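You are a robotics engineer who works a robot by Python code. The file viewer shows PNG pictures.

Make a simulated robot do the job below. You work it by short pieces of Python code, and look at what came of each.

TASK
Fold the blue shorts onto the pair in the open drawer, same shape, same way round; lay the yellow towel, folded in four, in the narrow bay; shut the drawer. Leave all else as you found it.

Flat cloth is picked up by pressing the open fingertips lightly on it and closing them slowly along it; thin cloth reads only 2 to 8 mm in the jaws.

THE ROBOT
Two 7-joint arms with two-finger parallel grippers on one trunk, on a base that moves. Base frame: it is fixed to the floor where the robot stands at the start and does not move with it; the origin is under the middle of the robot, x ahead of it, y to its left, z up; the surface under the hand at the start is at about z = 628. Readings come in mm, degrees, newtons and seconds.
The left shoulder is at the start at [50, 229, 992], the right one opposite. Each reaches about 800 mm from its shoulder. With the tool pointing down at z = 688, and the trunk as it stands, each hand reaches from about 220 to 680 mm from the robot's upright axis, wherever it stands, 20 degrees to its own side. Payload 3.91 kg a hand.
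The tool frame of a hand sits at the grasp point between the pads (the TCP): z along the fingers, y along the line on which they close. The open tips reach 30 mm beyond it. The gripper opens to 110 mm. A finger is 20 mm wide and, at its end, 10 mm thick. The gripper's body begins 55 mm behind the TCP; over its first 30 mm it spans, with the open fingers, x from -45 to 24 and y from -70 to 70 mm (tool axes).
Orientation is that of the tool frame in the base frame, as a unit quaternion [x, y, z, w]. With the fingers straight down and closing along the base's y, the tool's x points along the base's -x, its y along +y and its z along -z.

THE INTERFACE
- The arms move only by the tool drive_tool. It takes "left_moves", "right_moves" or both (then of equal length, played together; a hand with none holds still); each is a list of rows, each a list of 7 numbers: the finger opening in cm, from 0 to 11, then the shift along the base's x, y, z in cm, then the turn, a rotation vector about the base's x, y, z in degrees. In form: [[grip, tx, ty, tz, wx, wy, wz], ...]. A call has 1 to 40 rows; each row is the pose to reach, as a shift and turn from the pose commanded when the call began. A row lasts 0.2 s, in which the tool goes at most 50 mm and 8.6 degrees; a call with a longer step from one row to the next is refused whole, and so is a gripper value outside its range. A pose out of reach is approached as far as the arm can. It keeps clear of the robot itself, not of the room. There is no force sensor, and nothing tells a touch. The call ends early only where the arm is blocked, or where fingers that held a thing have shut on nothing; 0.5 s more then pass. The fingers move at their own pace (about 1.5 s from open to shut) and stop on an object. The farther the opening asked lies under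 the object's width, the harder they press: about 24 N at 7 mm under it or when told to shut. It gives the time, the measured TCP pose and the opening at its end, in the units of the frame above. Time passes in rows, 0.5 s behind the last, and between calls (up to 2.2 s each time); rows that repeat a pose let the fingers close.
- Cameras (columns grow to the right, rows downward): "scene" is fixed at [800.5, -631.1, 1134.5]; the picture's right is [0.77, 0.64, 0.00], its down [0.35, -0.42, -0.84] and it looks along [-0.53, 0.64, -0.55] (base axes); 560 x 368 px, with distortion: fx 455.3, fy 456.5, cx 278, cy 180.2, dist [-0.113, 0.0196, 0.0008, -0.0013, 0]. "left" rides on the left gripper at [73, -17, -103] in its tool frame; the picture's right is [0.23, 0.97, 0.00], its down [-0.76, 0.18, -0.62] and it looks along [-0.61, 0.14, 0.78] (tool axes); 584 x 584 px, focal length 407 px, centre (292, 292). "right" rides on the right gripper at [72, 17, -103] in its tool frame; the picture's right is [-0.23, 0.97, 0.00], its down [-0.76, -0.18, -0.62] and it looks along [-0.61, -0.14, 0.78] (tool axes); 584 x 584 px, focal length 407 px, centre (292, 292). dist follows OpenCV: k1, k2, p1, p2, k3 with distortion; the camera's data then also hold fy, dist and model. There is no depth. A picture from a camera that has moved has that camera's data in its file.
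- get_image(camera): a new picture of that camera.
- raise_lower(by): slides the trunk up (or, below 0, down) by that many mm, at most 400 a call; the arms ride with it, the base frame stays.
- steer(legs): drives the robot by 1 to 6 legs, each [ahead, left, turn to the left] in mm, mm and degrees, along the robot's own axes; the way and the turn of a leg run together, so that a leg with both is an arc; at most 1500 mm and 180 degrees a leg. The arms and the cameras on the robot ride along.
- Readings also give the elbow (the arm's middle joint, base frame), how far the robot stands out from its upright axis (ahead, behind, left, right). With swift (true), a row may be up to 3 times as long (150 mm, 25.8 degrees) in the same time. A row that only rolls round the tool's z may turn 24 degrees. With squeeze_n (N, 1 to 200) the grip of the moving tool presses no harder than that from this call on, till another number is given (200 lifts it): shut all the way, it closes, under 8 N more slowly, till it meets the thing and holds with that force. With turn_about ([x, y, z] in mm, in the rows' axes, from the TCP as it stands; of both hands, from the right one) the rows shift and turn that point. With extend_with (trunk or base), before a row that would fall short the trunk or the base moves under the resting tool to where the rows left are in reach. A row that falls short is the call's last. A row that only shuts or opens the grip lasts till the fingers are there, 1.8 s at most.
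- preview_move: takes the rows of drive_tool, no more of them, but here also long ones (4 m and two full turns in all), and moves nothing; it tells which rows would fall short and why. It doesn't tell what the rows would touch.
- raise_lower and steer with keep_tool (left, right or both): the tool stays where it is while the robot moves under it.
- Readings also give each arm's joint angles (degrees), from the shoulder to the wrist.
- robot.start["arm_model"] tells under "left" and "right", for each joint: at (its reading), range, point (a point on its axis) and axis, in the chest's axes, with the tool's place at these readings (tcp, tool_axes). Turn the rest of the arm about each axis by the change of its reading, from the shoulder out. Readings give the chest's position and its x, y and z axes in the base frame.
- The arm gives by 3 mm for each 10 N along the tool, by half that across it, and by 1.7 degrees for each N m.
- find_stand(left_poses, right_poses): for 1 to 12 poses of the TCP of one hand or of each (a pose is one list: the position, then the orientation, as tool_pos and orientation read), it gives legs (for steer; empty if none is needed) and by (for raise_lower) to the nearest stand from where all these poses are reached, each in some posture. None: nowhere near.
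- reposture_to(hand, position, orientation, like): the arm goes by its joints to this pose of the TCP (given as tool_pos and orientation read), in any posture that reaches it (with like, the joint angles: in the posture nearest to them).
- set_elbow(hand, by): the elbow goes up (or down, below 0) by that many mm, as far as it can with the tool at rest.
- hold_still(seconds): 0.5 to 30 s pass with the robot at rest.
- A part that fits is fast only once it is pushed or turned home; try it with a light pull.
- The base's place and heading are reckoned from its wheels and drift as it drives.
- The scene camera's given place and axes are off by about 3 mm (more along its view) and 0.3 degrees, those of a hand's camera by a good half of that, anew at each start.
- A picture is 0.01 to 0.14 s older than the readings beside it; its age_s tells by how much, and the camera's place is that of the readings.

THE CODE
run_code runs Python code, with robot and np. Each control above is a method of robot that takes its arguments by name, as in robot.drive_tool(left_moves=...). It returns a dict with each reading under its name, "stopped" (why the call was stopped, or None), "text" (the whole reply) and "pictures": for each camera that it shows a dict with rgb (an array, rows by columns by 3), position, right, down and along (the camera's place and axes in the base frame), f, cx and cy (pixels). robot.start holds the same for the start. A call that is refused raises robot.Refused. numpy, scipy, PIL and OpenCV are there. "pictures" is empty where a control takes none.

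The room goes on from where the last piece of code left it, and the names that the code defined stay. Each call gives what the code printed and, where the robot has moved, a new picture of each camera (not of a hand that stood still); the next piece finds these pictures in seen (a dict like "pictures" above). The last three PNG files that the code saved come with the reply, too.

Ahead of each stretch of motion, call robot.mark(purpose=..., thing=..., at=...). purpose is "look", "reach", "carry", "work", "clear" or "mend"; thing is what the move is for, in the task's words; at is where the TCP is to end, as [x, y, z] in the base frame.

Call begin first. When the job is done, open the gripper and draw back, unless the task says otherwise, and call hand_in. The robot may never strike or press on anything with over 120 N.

Request:
begin()

```text
The code runs in /workdir/runs/start0.
t: 0.0
left_tool_pos: [517.9, -11.9, 903.9]
left_orientation: [0.004, 1.0, 0.0, -0.003]
left_width: 109.9
left_joint angles: [100.7, 5.1, -87.3, 64.7, 98.4, -97.9, 59.9]
left_elbow: [355.0, 236.9, 1049.9]
right_tool_pos: [361.2, -349.1, 813.9]
right_orientation: [-0.001, 1.0, -0.003, 0.0]
right_width: 109.9
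right_joint angles: [63.2, 78.6, -58.1, 121.4, -91.7, 97.6, -138.9]
right_elbow: [123.9, -529.0, 966.1]
trunk travel left (down, up): [-212.0, 291.0]
robot x, y, heading: [-1.0, -2.6, 0.1]
stands out: [570.0, 300.0, 300.0, 600.0]
chest position: [-0.0, 0.1, 992.0]
chest axes: [[1.0, 0.0, 0.0], [0.0, 1.0, 0.0], [0.0, 0.0, 1.0]]
at 0 s; pictures: scene, right, left
```

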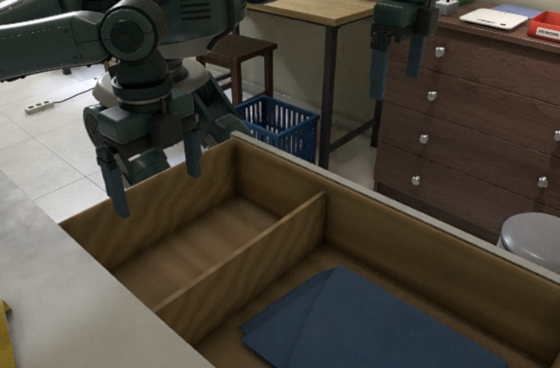

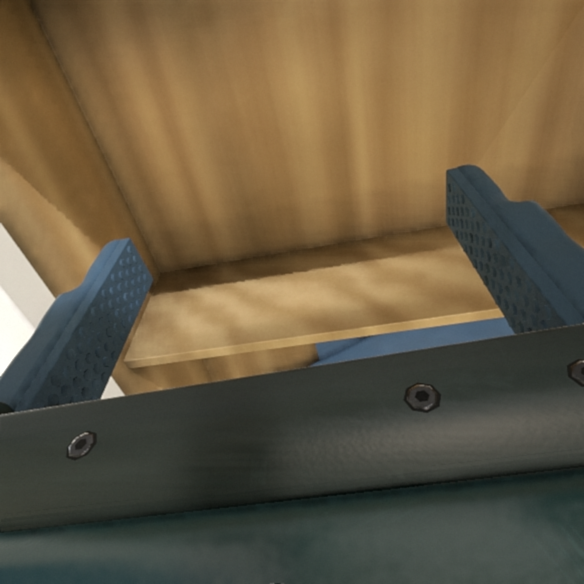

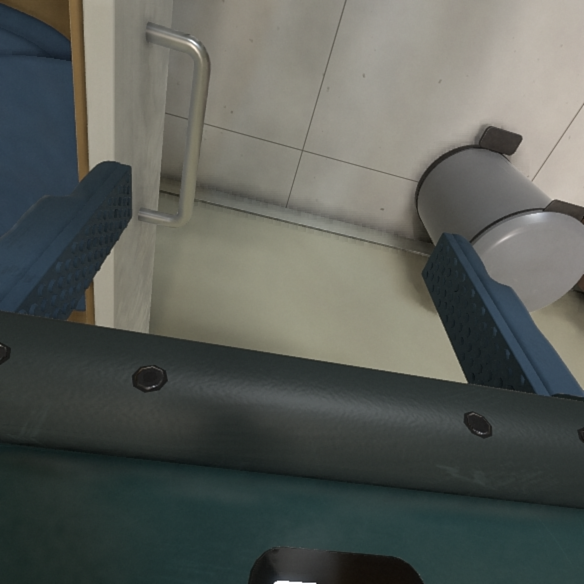

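```python
import numpy as np, cv2
from PIL import Image
s=robot.start
print(s.keys())
print(s['text'])
for k,p in s['pictures'].items():
    print(k,{a:(b if a!='rgb' else b.shape) for a,b in p.items()})
print(s['arm_model'])
im=s['pictures']['scene']['rgb']
Image.fromarray(im).resize((1680,1104),Image.LANCZOS).save('scene0.png')
```

```text
dict_keys(['stopped', 'text', 't', 'left_tool_pos', 'left_orientation', 'left_width', 'left_joint angles', 'left_elbow', 'right_tool_pos', 'right_orientation', 'right_width', 'right_joint angles', 'right_elbow', 'trunk travel left (down, up)', 'robot x, y, heading', 'stands out', 'chest position', 'chest axes', 'pictures', 'arm_model'])
t: 0.0
left_tool_pos: [517.9, -11.9, 903.9]
left_orientation: [0.004, 1.0, 0.0, -0.003]
left_width: 109.9
left_joint angles: [100.7, 5.1, -87.3, 64.7, 98.4, -97.9, 59.9]
left_elbow: [355.0, 236.9, 1049.9]
right_tool_pos: [361.2, -349.1, 813.9]
right_orientation: [-0.001, 1.0, -0.003, 0.0]
right_width: 109.9
right_joint angles: [63.2, 78.6, -58.1, 121.4, -91.7, 97.6, -138.9]
right_elbow: [123.9, -529.0, 966.1]
trunk travel left (down, up): [-212.0, 291.0]
robot x, y, heading: [-1.0, -2.6, 0.1]
stands out: [570.0, 300.0, 300.0, 600.0]
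chest position: [-0.0, 0.1, 992.0]
chest axes: [[1.0, 0.0, 0.0], [0.0, 1.0, 0.0], [0.0, 0.0, 1.0]]
scene {'position': array([ 800.5, -631.1, 1134.5]), 'right': array([0.7697, 0.6385, 0.    ]), 'down': array([ 0.3493, -0.4211, -0.8371]), 'along': array([-0.5344,  0.6443, -0.5471]), 'f': 455.3, 'cx': 278.0, 'cy': 180.2, 'fy': 456.5, 'dist': array([-0.113 ,  0.0196,  0.0008, -0.0013,  0.    ]), 'model': 'radial', 'age_s': 0.067, 'rgb': (368, 560, 3)}
right {'position': array([ 290. , -331.9,  917.7]), 'right': array([ 0.2252,  0.9743, -0.0042]), 'down': array([ 0.762 , -0.1735,  0.6239]), 'along': array([ 0.6071, -0.1437, -0.7815]), 'f': 406.8, 'cx': 292.0, 'cy': 292.0, 'age_s': 0.028, 'rgb': (584, 584, 3)}
left {'position': array([ 444.7,  -28.4, 1008.6]), 'right': array([-2.193e-01,  9.757e-01,  5.000e-04]), 'down': array([0.7655, 0.1718, 0.6201]), 'along': array([ 0.6049,  0.1363, -0.7846]), 'f': 406.8, 'cx': 292.0, 'cy': 292.0, 'age_s': 0.031, 'rgb': (584, 584, 3)}
{'left': {'at': [100.7, 5.11, -87.27, 64.7, 98.38, -97.92, 59.94], 'range': [[-66.0, 170.0], [-23.0, 147.0], [-147.0, 147.0], [2.0, 144.0], [-164.0, 164.0], [-115.0, 115.0], [-172.0, 172.0]], 'point': [[50.0, 164.6, 0.0], [50.0, 229.0, 0.0], [141.0, 237.3, 17.2], [355.0, 236.7, 58.6], [419.0, 164.2, 74.5], [518.8, -11.6, 102.3], [518.6, -11.6, 47.3]], 'axis': [[0.0, -1.0, 0.0], [-0.1857, 0.0, 0.9826], [-0.9787, -0.0891, -0.185], [0.1897, -0.0474, -0.9807], [-0.4894, 0.8613, -0.1363], [-0.8697, -0.4935, 0.0042], [0.0045, 0.0007, 1.0]], 'slides': [False, False, False, False, False, False, False], 'tcp': [518.0, -11.7, -87.7], 'tool_axes': [[-1.0, 0.0086, 0.0045], [0.0086, 1.0, -0.0008], [-0.0045, -0.0007, -1.0]]}, 'right': {'at': [63.16, 78.56, -58.12, 121.37, -91.72, 97.56, -138.87], 'range': [[-66.0, 170.0],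 [-23.0, 147.0], [-147.0, 147.0], [2.0, 144.0], [-164.0, 164.0], [-115.0, 115.0], [-172.0, 172.0]], 'point': [[50.0, -164.6, 0.0], [50.0, -229.0, 0.0], [66.5, -320.2, -8.3], [124.5, -529.5, -25.9], [209.3, -481.7, -14.1], [361.4, -348.3, 12.0], [361.4, -348.5, -43.0]], 'axis': [[0.0, -1.0, 0.0], [-0.4515, 0.0, -0.8923], [0.177, -0.9801, -0.0896], [-0.0784, -0.1048, 0.9914], [0.7456, 0.654, 0.1281], [-0.6591, 0.752, -0.003], [-0.0006, -0.0045, -1.0]], 'slides': [False, False, False, False, False, False, False], 'tcp': [361.3, -349.1, -178.0], 'tool_axes': [[-1.0, -0.0017, 0.0006], [-0.0017, 1.0, -0.0045], [-0.0006, -0.0045, -1.0]]}}
at 0 s; pictures: scene0.png
```

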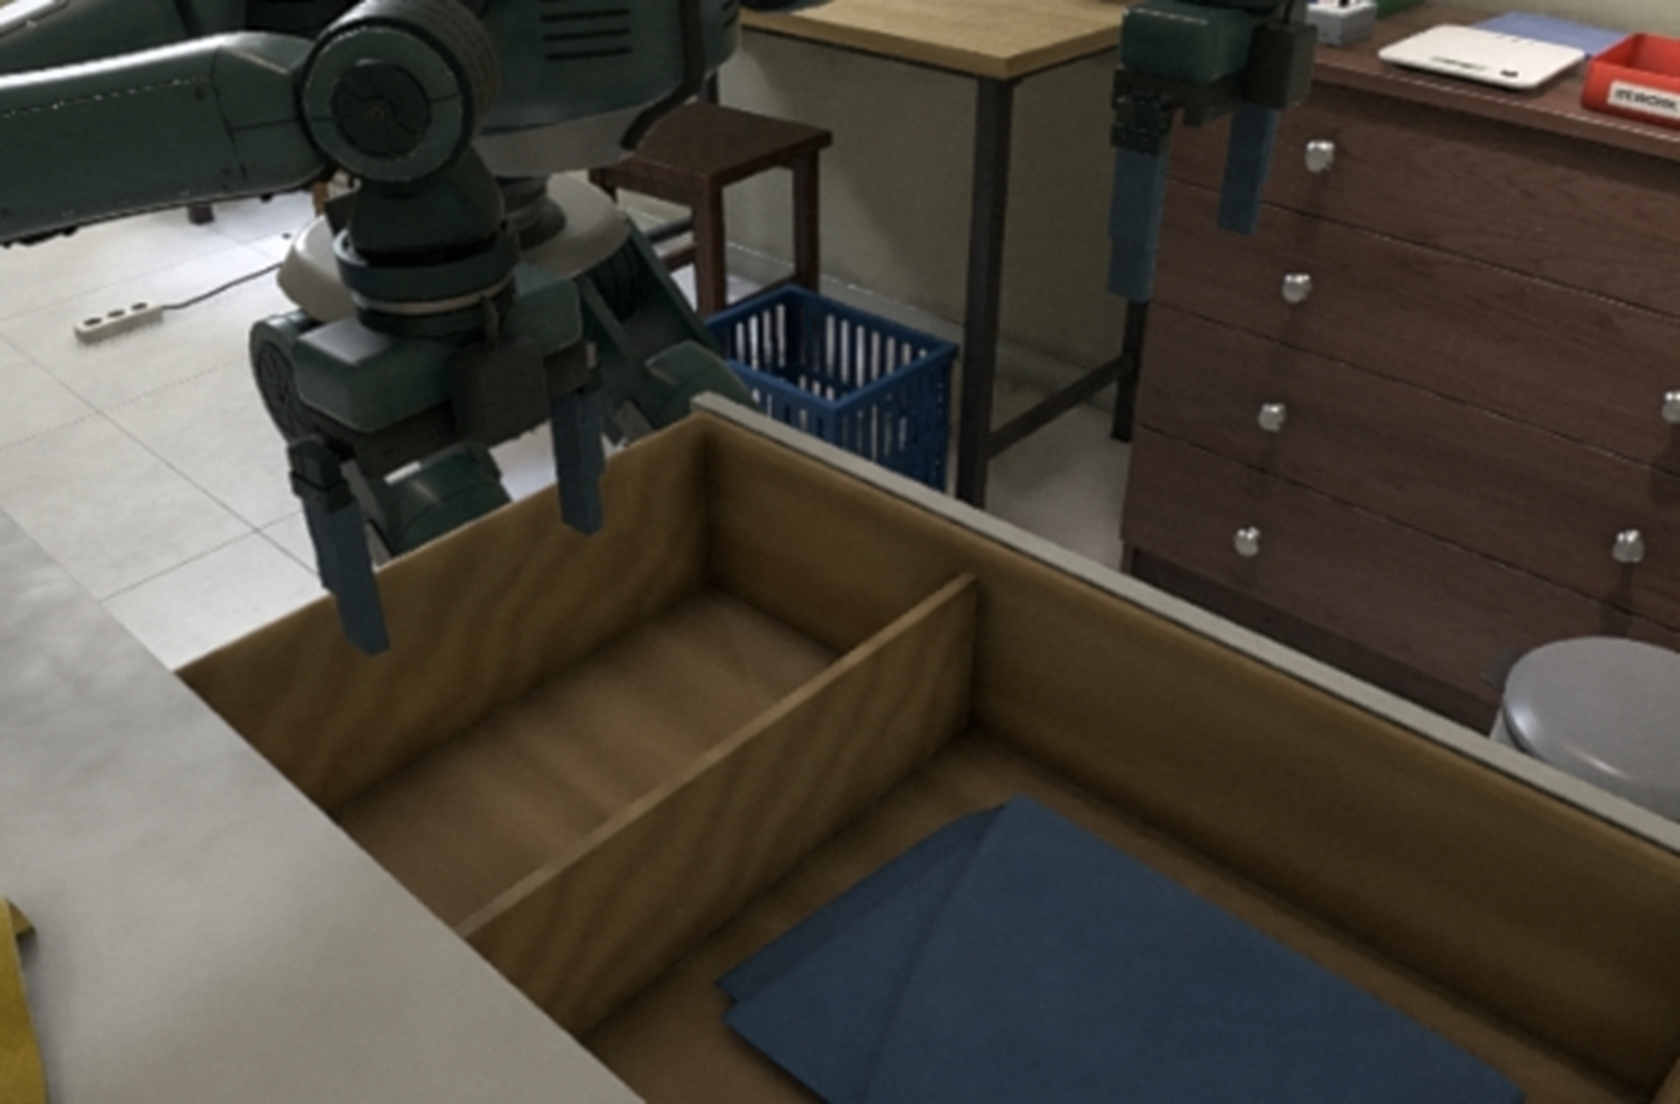

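```python
from scipy.spatial.transform import Rotation as Rot
def ray(p,u,v):
    if 'dist' in p:
        K=np.array([[p['f'],0,p['cx']],[0,p.get('fy',p['f']),p['cy']],[0,0,1]])
        x,y=cv2.undistortPoints(np.array([[[u,v]]],float),K,np.array(p['dist'],float))[0,0]
    else:
        x=(u-p['cx'])/p['f']; y=(v-p['cy'])/p['f']
    d=np.array(p['along'])+x*np.array(p['right'])+y*np.array(p['down'])
    return np.array(p['position'],float),d/np.linalg.norm(d)
def onz(p,u,v,z):
    o,d=ray(p,u,v); return o+d*(z-o[2])/d[2]
def onax(p,u,v,ax,val):
    o,d=ray(p,u,v); return o+d*(val-o[ax])/d[ax]
def proj(p,X):
    X=np.atleast_2d(np.array(X,float))-p['position']
    c=np.stack([X@p['right'],X@p['down'],X@p['along']],1)
    x=c[:,0]/c[:,2]; y=c[:,1]/c[:,2]
    if 'dist' in p:
        k1,k2,p1,p2,k3=p['dist']; r2=x*x+y*y; f=1+k1*r2+k2*r2**2+k3*r2**3
        x,y=x*f+2*p1*x*y+p2*(r2+2*x*x), y*f+p1*(r2+2*y*y)+2*p2*x*y
    return np.stack([p['f']*x+p['cx'],p.get('fy',p['f'])*y+p['cy']],1)
def tri(*obs):
    A=np.zeros((3,3));b=np.zeros(3);R=[]
    for p,u,v in obs:
        o,d=ray(p,u,v);M=np.eye(3)-np.outer(d,d);A+=M;b+=M@o;R.append((o,M))
    X=np.linalg.solve(A,b)
    return X.round(1),[round(float(np.linalg.norm(M@(X-o))),1) for o,M in R]
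np.set_printoptions(suppress=True,precision=1,linewidth=160)
S0=s['pictures']['scene'];R0=s['pictures']['right'];L0=s['pictures']['left']
def e3(u,v): return ((u+.5)/3-.5,(v+.5)/3-.5)
for n,(u,v) in dict(cornerbot=(708,590),divbot=(975,728),sh1=(1018,795),sh2=(720,983),sh3=(727,1022),sh4=(1522,1095),cornerR=(1650,1100),back1=(335,812),back2=(580,1035)).items():
    print(n,onz(S0,*e3(u,v),628))
print('divtop',tri((S0,*e3(972,575)),(R0,125,362)))
print('divbot',tri((S0,*e3(965,725)),(R0,155,275)))
for z in (740,760,780,800):
    print(z,[onz(S0,*e3(u,v),z) for u,v in [(703,412),(972,575),(178,673),(465,935),(1680,870),(0,510),(645,1103),(30,930)]])
```

```text
cornerbot [ 279.1 -130.5  628. ]
divbot [ 488.4 -131.4  628. ]
sh1 [ 537.  -161.2  628. ]
sh2 [ 500.3 -351.5  628. ]
sh3 [ 517.6 -365.2  628. ]
sh4 [ 812.4 -180.   628. ]
cornerR [ 860.  -148.1  628. ]
back1 [ 268.7 -403.3  628. ]
back2 [ 472.8 -412.4  628. ]
divtop (array([ 486.1, -353.4,  826.9]), [117.3, 117.3])
divbot (array([ 485.7, -355.1,  764.7]), [118.5, 118.5])
740 [array([ 259. , -106.1,  740. ]), array([ 488.7, -145.8,  740. ]), array([ 249. , -450.7,  740. ]), array([ 479.4, -458.8,  740. ]), array([ 829.9, -134.4,  740. ]), array([  26.6, -445.4,  740. ]), array([ 581.8, -465. ,  740. ]), array([ 351.4, -569.2,  740. ])]
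760 [array([ 286.4, -132.7,  760. ]), array([ 504.5, -170.4,  760. ]), array([ 276.9, -459.8,  760. ]), array([ 495.7, -467.6,  760. ]), array([ 828.5, -159.6,  760. ]), array([  65.8, -454.8,  760. ]), array([ 592.9, -473.5,  760. ]), array([ 374.2, -572.3,  760. ])]
780 [array([ 313.9, -159.3,  780. ]), array([ 520.3, -195. ,  780. ]), array([ 304.9, -469. ,  780. ]), array([ 511.9, -476.3,  780. ]), array([ 827. , -184.7,  780. ]), array([ 105.1, -464.2,  780. ]), array([ 604. , -481.9,  780. ]), array([ 396.9, -575.5,  780. ])]
800 [array([ 341.3, -186. ,  800. ]), array([ 536.1, -219.6,  800. ]), array([ 332.9, -478.1,  800. ]), array([ 528.2, -485. ,  800. ]), array([ 825.5, -209.9,  800. ]), array([ 144.3, -473.7,  800. ]), array([ 615.1, -490.3,  800. ]), array([ 419.7, -578.6,  800. ])]
at 0 s; pictures: none, as the robot has not moved
```

```python
for n,(u,v) in dict(divbot=(158,275),backbot=(35,10),divbot2=(440,228),divbot3=(583,205)).items():
    print(n,onz(R0,u,v,628))
for z in (730,740,750,760):
    print(z,[onz(R0,u,v,z) for u,v in [(125,362),(500,315),(0,235),(100,365),(0,160)]])
print('left')
for z in (730,740,750,760):
    print(z,[onz(L0,u,v,z) for u,v in [(72,0),(84,0),(117,0),(95,320),(120,320)]])
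print([onz(L0,u,v,0) for u,v in [(170,190),(420,250)]])
Image.fromarray(R0['rgb']).resize((1168,1168),Image.LANCZOS).save('r0.png')
Image.fromarray(L0['rgb']).resize((1168,1168),Image.LANCZOS).save('l0.png')
```

```text
divbot [ 470.1 -496.3  628. ]
backbot [ 274.8 -484.7  628. ]
divbot2 [ 477.1 -253.6  628. ]
divbot3 [ 481.  -145.6  628. ]
730 [array([ 470.3, -492. ,  730. ]), array([ 482. , -245.5,  730. ]), array([ 363.4, -509.4,  730. ]), array([ 469.3, -510.4,  730. ]), array([ 327.9, -482.4,  730. ])]
740 [array([ 460.7, -483.5,  740. ]), array([ 471.7, -250.1,  740. ]), array([ 359.5, -499.9,  740. ]), array([ 459.7, -500.8,  740. ]), array([ 325.9, -474.4,  740. ])]
750 [array([ 451.1, -474.9,  750. ]), array([ 461.5, -254.7,  750. ]), array([ 355.6, -490.5,  750. ]), array([ 450.2, -491.3,  750. ]), array([ 323.9, -466.4,  750. ])]
760 [array([ 441.5, -466.4,  760. ]), array([ 451.3, -259.3,  760. ]), array([ 351.7, -481. ,  760. ]), array([ 440.6, -481.8,  760. ]), array([ 321.9, -458.4,  760. ])]
left
730 [array([ 484.1, -145. ,  730. ]), array([ 482.7, -138.5,  730. ]), array([ 478.6, -120.5,  730. ]), array([ 731.4, -150.2,  730. ]), array([ 726.4, -127.7,  730. ])]
740 [array([ 482.7, -140.8,  740. ]), array([ 481.3, -134.5,  740. ]), array([ 477.4, -117.2,  740. ]), array([ 721.1, -145.8,  740. ]), array([ 716.3, -124.1,  740. ])]
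750 [array([ 481.3, -136.6,  750. ]), array([ 479.9, -130.6,  750. ]), array([ 476.2, -113.9,  750. ]), array([ 710.8, -141.4,  750. ]), array([ 706.2, -120.5,  750. ])]
760 [array([ 479.9, -132.4,  760. ]), array([ 478.6, -126.6,  760. ]), array([ 475. , -110.6,  760. ]), array([ 700.5, -137.1,  760. ]), array([ 696., -117.,  760.])]
[array([ 958.2, -242.3,    0. ]), array([987.8, 477.5,   0. ])]
at 0 s; pictures: r0.png, l0.png
```

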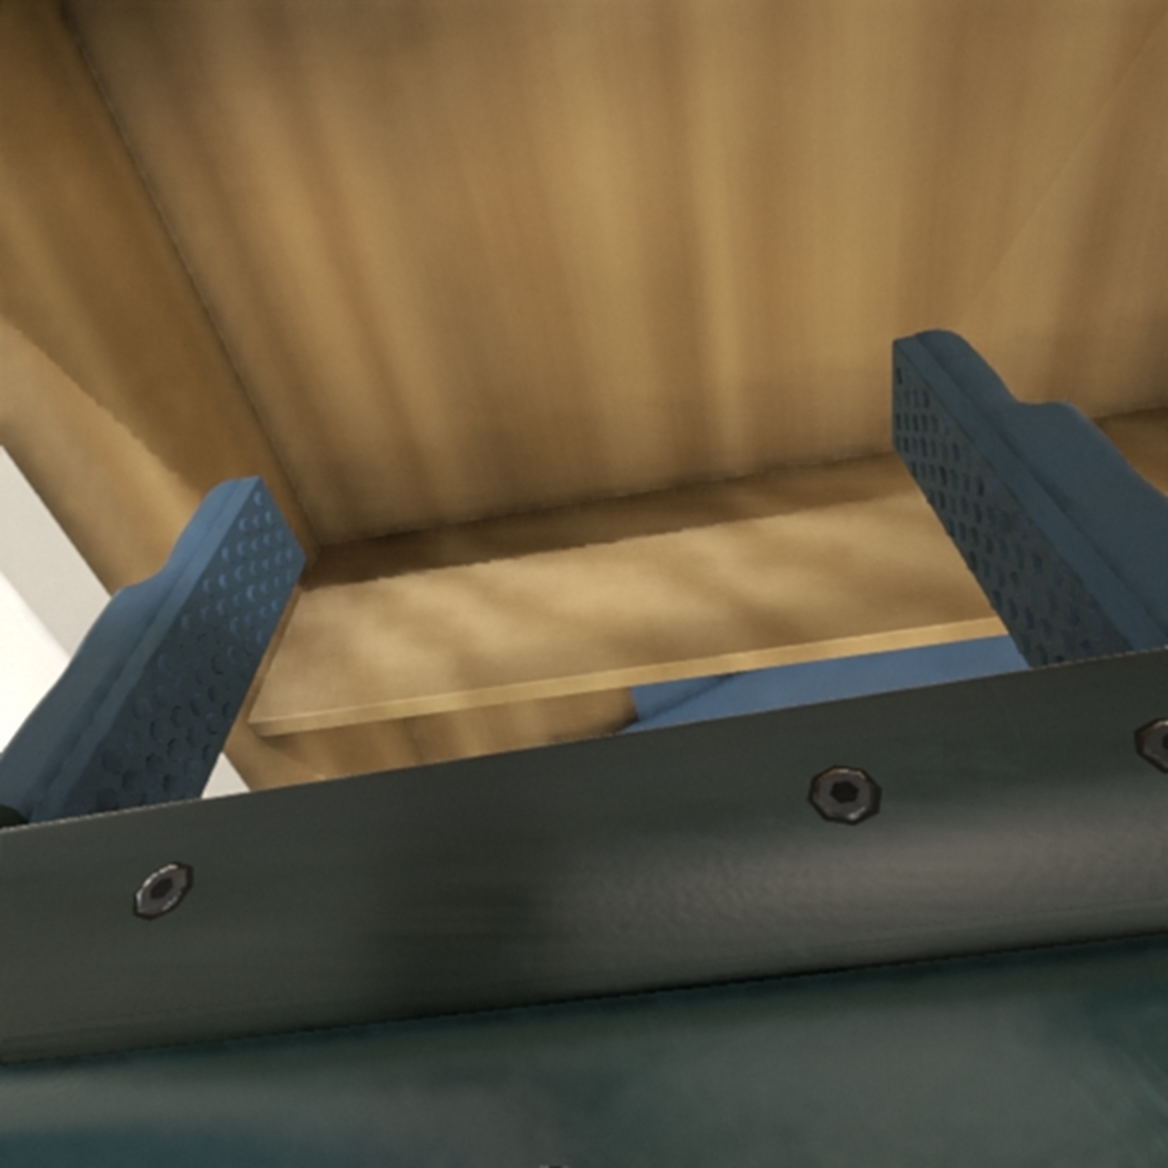

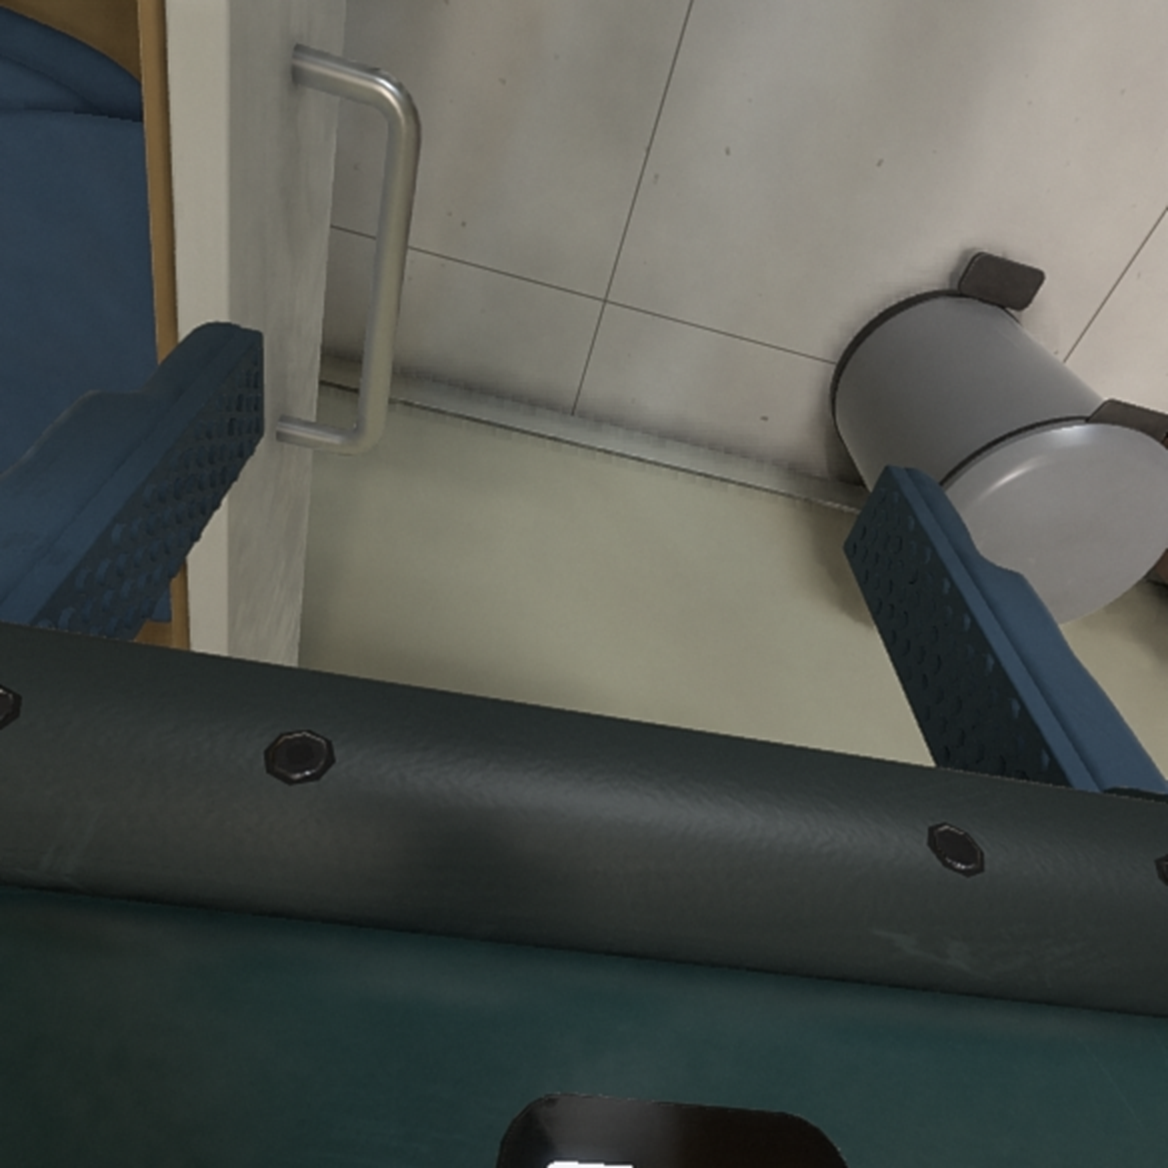

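```python
from scipy.spatial.transform import Slerp
R_DOWN=Rot.from_quat([0,1,0,0])
def ori(yaw=0,pitch=0,roll=0):
    # yaw about base z; pitch>0 leans the fingers ahead (towards camera look direction); roll about ahead axis
    return Rot.from_euler('z',yaw,degrees=True)*Rot.from_euler('y',-pitch,degrees=True)*Rot.from_euler('x',roll,degrees=True)*R_DOWN
cmd={}
last=s
def sync(r,hands=('left','right')):
    for h in hands:
        g=cmd[h][2] if h in cmd else r[h+'_width']/10
        cmd[h]=[np.array(r[h+'_tool_pos'],float),Rot.from_quat(r[h+'_orientation']),min(11,g)]
sync(s); cmd['left'][2]=11; cmd['right'][2]=11
def torows(h,poses):
    p0,R0_,_=cmd[h]
    return [[float(np.clip(g,0,11))]+list(map(float,(np.array(p)-p0)/10))+list(map(float,(R*R0_.inv()).as_rotvec(degrees=True))) for p,R,g in poses]
def path(h,wps,n=None,v=40,w=7.5,smooth=True,start=None):
    # wps: list of (pos,Rot or None,grip or None); returns poses along a rounded path
    p,R,g=start or cmd[h]; P=[np.array(p,float)];Rs=[R];G=[g]
    for a,b,c in wps:
        P.append(np.array(a,float));Rs.append(b if b is not None else Rs[-1]);G.append(c if c is not None else G[-1])
    d=[max(np.linalg.norm(P[i+1]-P[i])/v,np.degrees((Rs[i+1]*Rs[i].inv()).magnitude())/w,1e-3) for i in range(len(P)-1)]
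    T=np.r_[0,np.cumsum(d)]
    if n is None: n=int(np.ceil(T[-1]*1.1))+1
    u=np.arange(1,n+1)/n
    if smooth:
        a=min(0.25,1.5/n); f=lambda x: np.where(x<a,x*x/(2*a),np.where(x>1-a,1-a-(1-x)**2/(2*a),x-a/2))/(1-a)
        u=f(u)
    t=np.clip(u*T[-1],0,T[-1]); sl=Slerp(T,Rot.concatenate(Rs)); P=np.array(P)
    return [(np.array([np.interp(x,T,P[:,k]) for k in range(3)]),sl(x),float(np.interp(x,T,G))) for x in t]
def both(lw,rw,**k):
    n=max(len(path('left',lw,**k)),len(path('right',rw,**k)))
    return path('left',lw,n=n,**k),path('right',rw,n=n,**k)
def args(L,R):
    a={}
    if L: a['left_moves']=torows('left',L)
    if R: a['right_moves']=torows('right',R)
    return a
def prev(L=None,R=None):
    r=robot.preview_move(**args(L,R)); print(r['text']); return r
def go(L=None,R=None,quiet=False,**k):
    global last
    r=robot.drive_tool(**args(L,R),**k); last=r
    for h,X in (('left',L),('right',R)):
        if X: cmd[h]=[np.array(X[-1][0],float),X[-1][1],X[-1][2]]
    if r['stopped']: print('STOPPED',r['stopped'])
    if not quiet: print(r['text'])
    return r
L,R=both([([500,-200,1010],ori(-8,-8),11)],[([330,-400,930],ori(-30,0),11),([200,-520,1150],ori(-90,5),11)])
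print(len(L));prev(L,R)
```

```text
15
left hand would fall short: row 9, 10, 11, 12, 13, 14, 15 (row 9: joint 2 at its end (1 is at the shoulder); short by 14.0 mm and 1.0 degrees; no clear posture reaches the last pose from here; it does with the base 71.0 mm ahead and -71.0 to the left and the trunk moved by 150.0; with extend_with the robot looks for a place from which the rows are in reach)
right hand would fall short: row 7, 8, 9, 10, 11, 12, 13, 14, 15 (row 7: joint 6 at its end (1 is at the shoulder); short by 27.0 mm and 6.0 degrees; another posture of the arm reaches the last pose; with extend_with the robot looks for a place from which the rows are in reach)
at 0 s; pictures: scene
```

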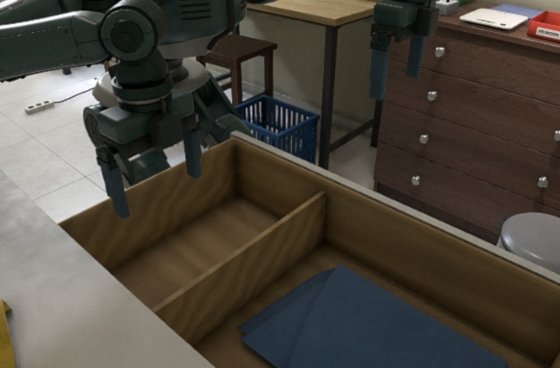

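```python
robot.mark(purpose="look",thing="the pair in the drawer and the cloths on the top",at=[361,-349,1074])
r=robot.raise_lower(by=260); print(r['text']); sync(r); last=r
```

```text
t: 4.0
left_tool_pos: [518.1, -11.6, 1163.6]
left_orientation: [0.004, 1.0, 0.0, -0.003]
left_width: 109.9
left_joint angles: [100.7, 5.1, -87.4, 64.7, 98.5, -97.9, 59.9]
left_elbow: [355.0, 237.0, 1310.0]
right_tool_pos: [361.5, -349.3, 1073.0]
right_orientation: [-0.001, 1.0, -0.003, 0.0]
right_width: 109.9
right_joint angles: [61.3, 78.3, -56.1, 121.3, -92.0, 97.9, -138.9]
right_elbow: [125.0, -529.1, 1222.9]
trunk travel left (down, up): [-472.0, 31.0]
robot x, y, heading: [-1.0, -2.6, 0.1]
stands out: [570.0, 300.0, 300.0, 600.0]
chest position: [0.2, -0.0, 1251.5]
chest axes: [[1.0, 0.0, -0.0002], [0.0, 1.0, 0.0001], [0.0002, -0.0001, 1.0]]
at 4 s; pictures: scene, right, left
```

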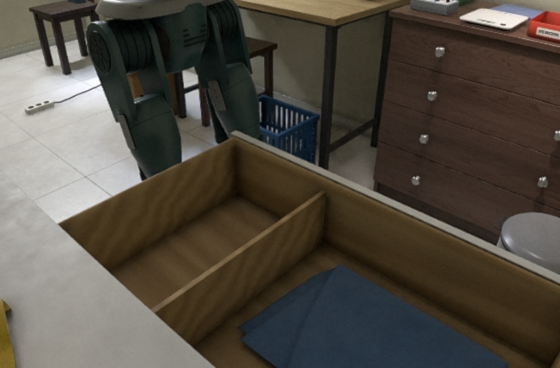

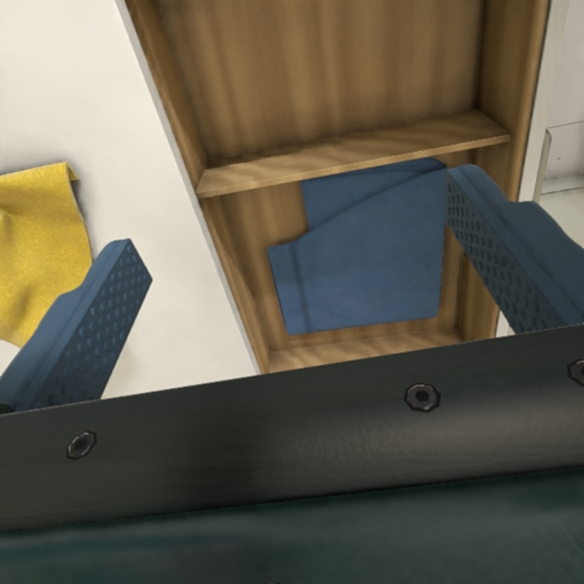

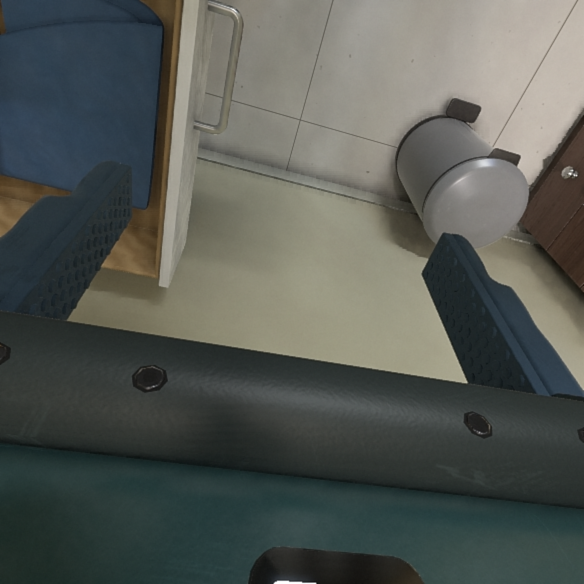

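```python
R1=seen['right'];L1=seen['left'];S1=seen['scene']
def ortho(p,z,x0,x1,y0,y1,sc=2.0,grid=50,gain=1.0,lines=True):
    # view as the robot sees it when facing -y: picture right = -x, picture up = -y
    W=int((x1-x0)*sc);H=int((y1-y0)*sc)
    X,Y=np.meshgrid(x1-(np.arange(W)+.5)/sc,y0+(np.arange(H)+.5)/sc)
    P=np.stack([X.ravel(),Y.ravel(),np.full(X.size,z)],1)
    uv=proj(p,P); bad=((P-p['position'])@p['along'])<20; uv[bad]=-10
    im=cv2.remap(p['rgb'],uv[:,0].reshape(H,W).astype('f4'),uv[:,1].reshape(H,W).astype('f4'),cv2.INTER_CUBIC)
    im=np.clip(im.astype(float)*gain,0,255).astype('u1').copy()
    if grid:
        ov=im.copy()
        for x in range(int(np.ceil(x0/grid))*grid,int(x1)+1,grid):
            u=int((x1-x)*sc)
            if lines: cv2.line(ov,(u,0),(u,H),(255,255,255),1)
            cv2.putText(im,str(x),(u+2,12),0,0.42,(255,0,0),1);cv2.putText(ov,str(x),(u+2,12),0,0.42,(255,0,0),1)
        for y in range(int(np.ceil(y0/grid))*grid,int(y1)+1,grid):
            v=int((y-y0)*sc)
            if lines: cv2.line(ov,(0,v),(W,v),(255,255,255),1)
            cv2.putText(im,str(y),(2,v-2),0,0.42,(255,0,0),1);cv2.putText(ov,str(y),(2,v-2),0,0.42,(255,0,0),1)
        im=cv2.addWeighted(im,.75,ov,.25,0)
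    return im
def save(im,n): Image.fromarray(im).save(n)
def crop(p,u0,v0,u1,v1,k,n,gain=1):
    im=np.clip(p['rgb'][v0:v1,u0:u1].astype(float)*gain,0,255).astype('u1')
    Image.fromarray(im).resize(((u1-u0)*k,(v1-v0)*k),Image.BICUBIC).save(n)
save(ortho(R1,636,450,900,-520,-100,2.4,gain=1.6),'a.png')
save(np.hstack([ortho(L1,636,450,900,-520,-100,1.8,gain=2),ortho(S1,636,450,900,-520,-100,1.8,gain=2.2)]),'b.png')
crop(R1,240,130,480,370,5,'c.png',1.6)
```

```text
at 4 s; pictures: a.png, b.png, c.png
```

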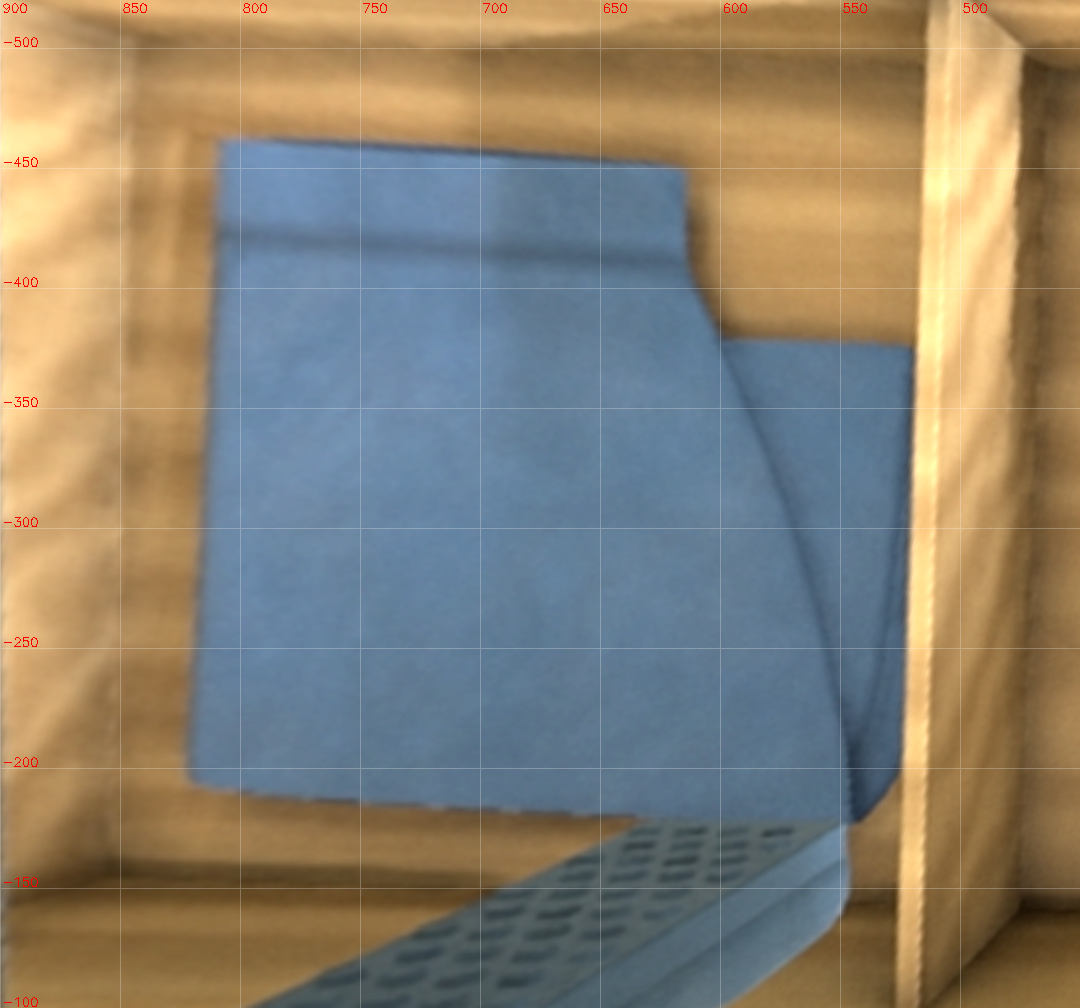

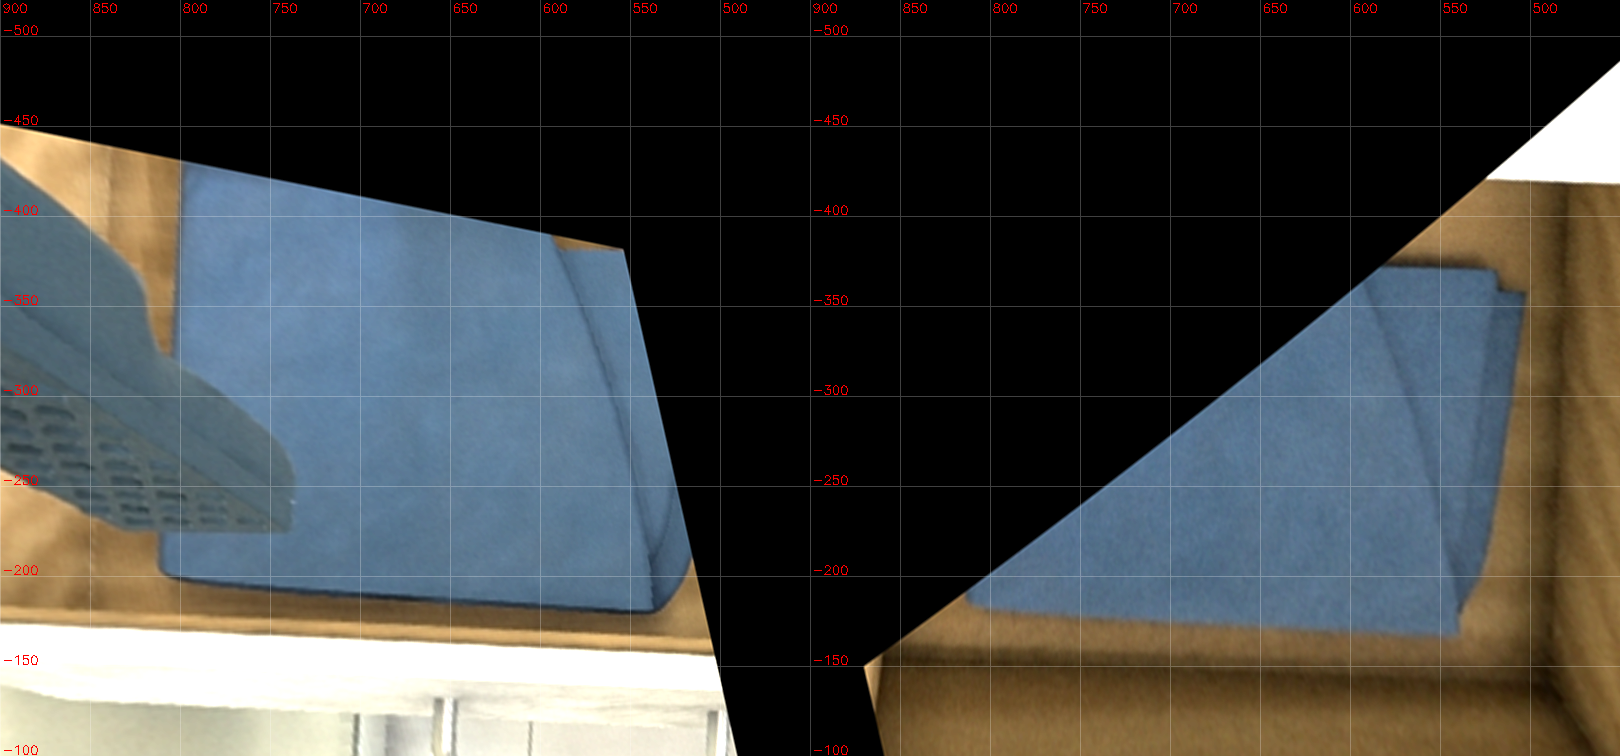

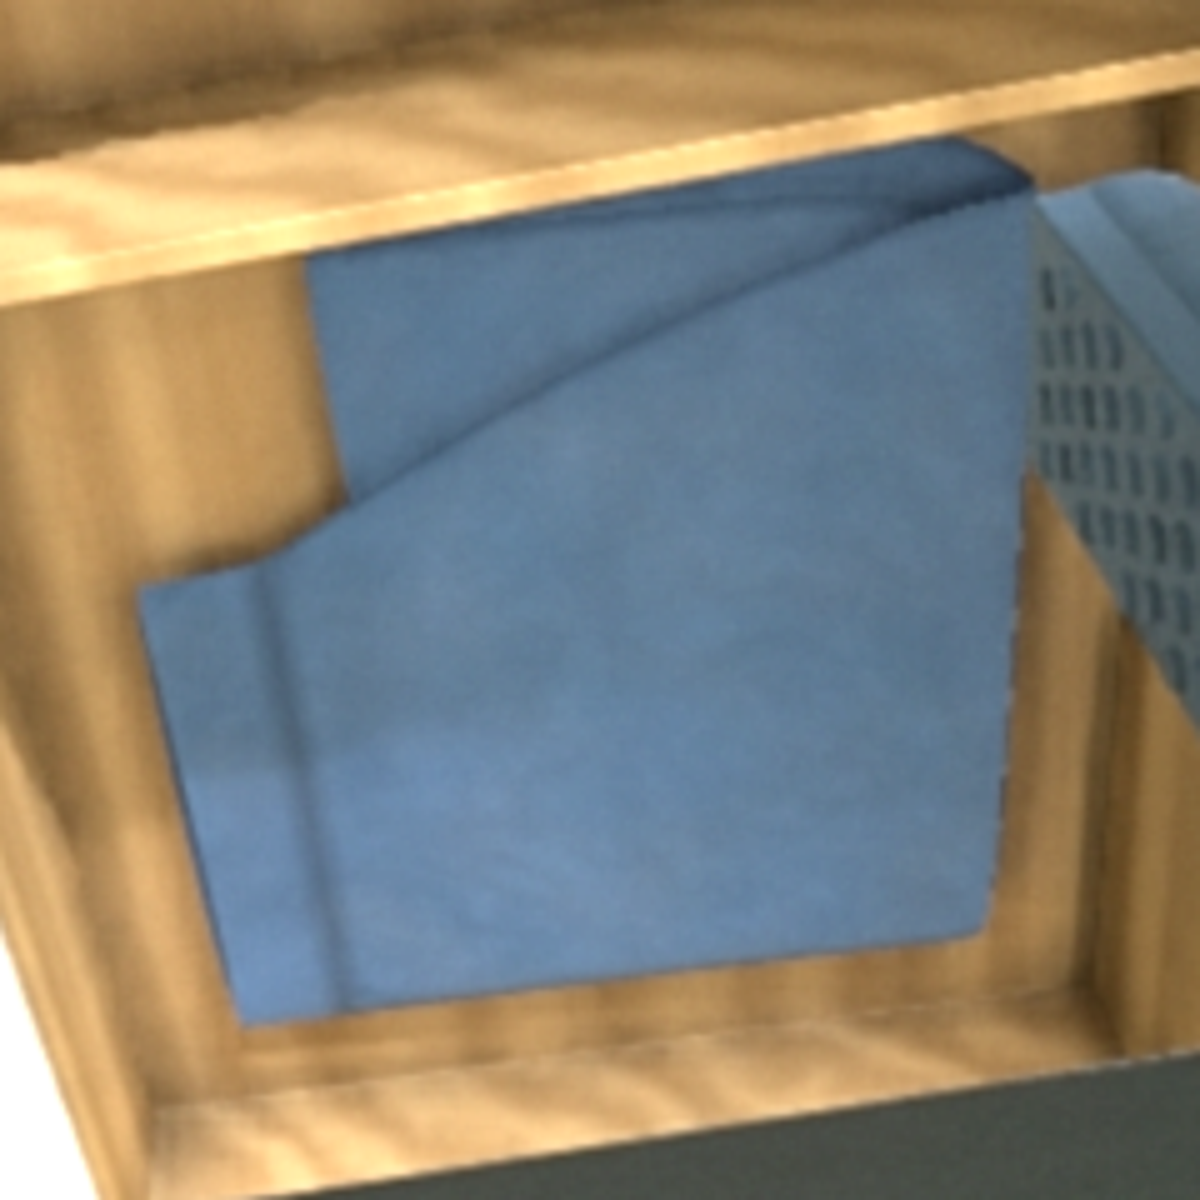

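```python
robot.mark(purpose="look",thing="the blue shorts and the yellow towel",at=[249,-454,1164])
r=robot.steer(legs=[[0,0,-60]]); print(r['text']); sync(r); last=r
```

```text
t: 7.2
left_tool_pos: [263.8, -446.2, 1164.4]
left_orientation: [0.49, 0.872, 0.001, -0.002]
left_width: 109.9
left_joint angles: [100.8, 5.1, -87.3, 64.7, 98.5, -98.0, 59.9]
left_elbow: [388.1, -177.0, 1311.0]
right_tool_pos: [-105.8, -491.1, 1073.6]
right_orientation: [0.485, 0.874, -0.002, -0.001]
right_width: 109.9
right_joint angles: [61.4, 78.3, -56.1, 121.3, -92.0, 98.0, -138.9]
right_elbow: [-384.2, -385.0, 1223.0]
trunk travel left (down, up): [-472.0, 31.0]
robot x, y, heading: [-0.0, 1.1, -58.3]
stands out: [570.0, 300.0, 300.0, 600.0]
chest position: [0.3, 0.1, 1251.5]
chest axes: [[0.5271, -0.8498, -0.0001], [0.8498, 0.5271, -0.0003], [0.0003, 0.0001, 1.0]]
at 7 s; pictures: scene, right, left
```

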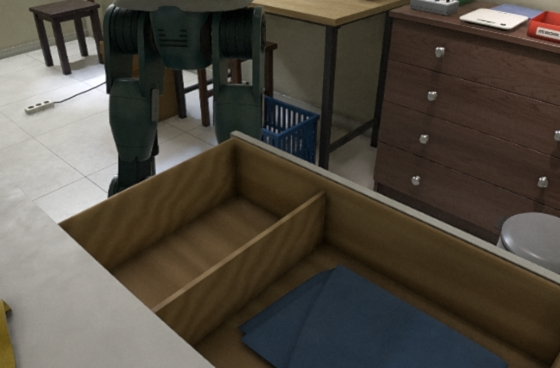

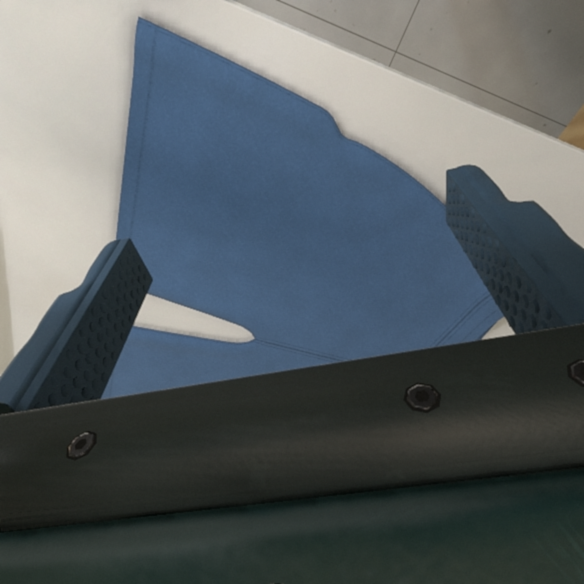

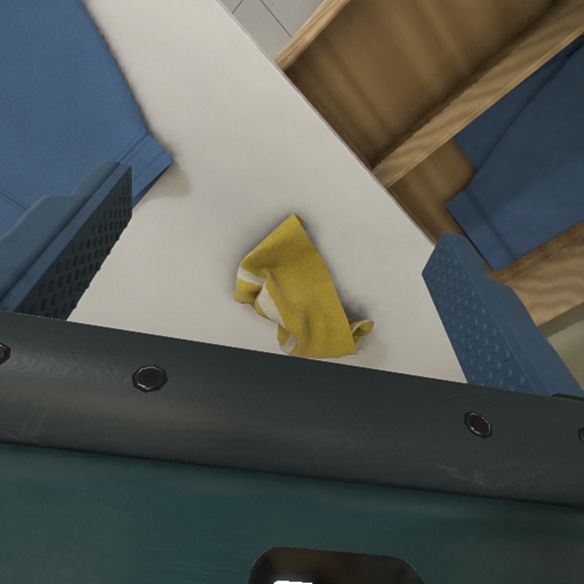

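```python
R2=seen['right'];L2=seen['left'];S2=seen['scene']
print('towel corner',tri((L2,295,211),(R1,66,162)), tri((L2,295,211),(S2,*e3(5,897))))
print('drawer side/top edge',tri((L2,276,65),(S2,*e3(178,673))))
# edge of top: intersect planes
def edgeplane(p,a,b):
    o,d1=ray(p,*a);_,d2=ray(p,*b);n=np.cross(d1,d2);return n/np.linalg.norm(n),o
E=[edgeplane(S2,e3(0,510),e3(645,1103)),edgeplane(R1,(116,0),(255,372)),edgeplane(L2,(220,0),(432,245)),edgeplane(R2,(232,0),(583,150))]
for x in (0,300,600):
    A=np.array([n[1:] for n,o in E]);b=np.array([n@o-n[0]*x for n,o in E]);sol=np.linalg.lstsq(A,b,rcond=None)[0];print(x,sol,A@sol-b)
ZT=770
save(ortho(R2,ZT,-500,400,-1200,-400,1.3,gain=1.3),'a.png')
save(ortho(L2,ZT,-100,900,-1200,-400,1.3,gain=1.3),'b.png')
crop(L2,210,190,400,380,6,'c.png',1.4)
```

```text
towel corner (array([ 371.5, -550.7,  834.5]), [2.6, 2.6]) (array([ 385.3, -571.6,  786.3]), [4.9, 4.9])
drawer side/top edge (array([ 258.9, -460.3,  749.3]), [6.1, 6.1])
0 [-458.7  780.7] [-1.9 -4.4  5.5  0.5]
300 [-467.8  780.8] [-3.4 -6.9  4.9  4.8]
600 [-476.9  781. ] [-4.8 -9.4  4.3  9.1]
at 7 s; pictures: a.png, b.png, c.png
```

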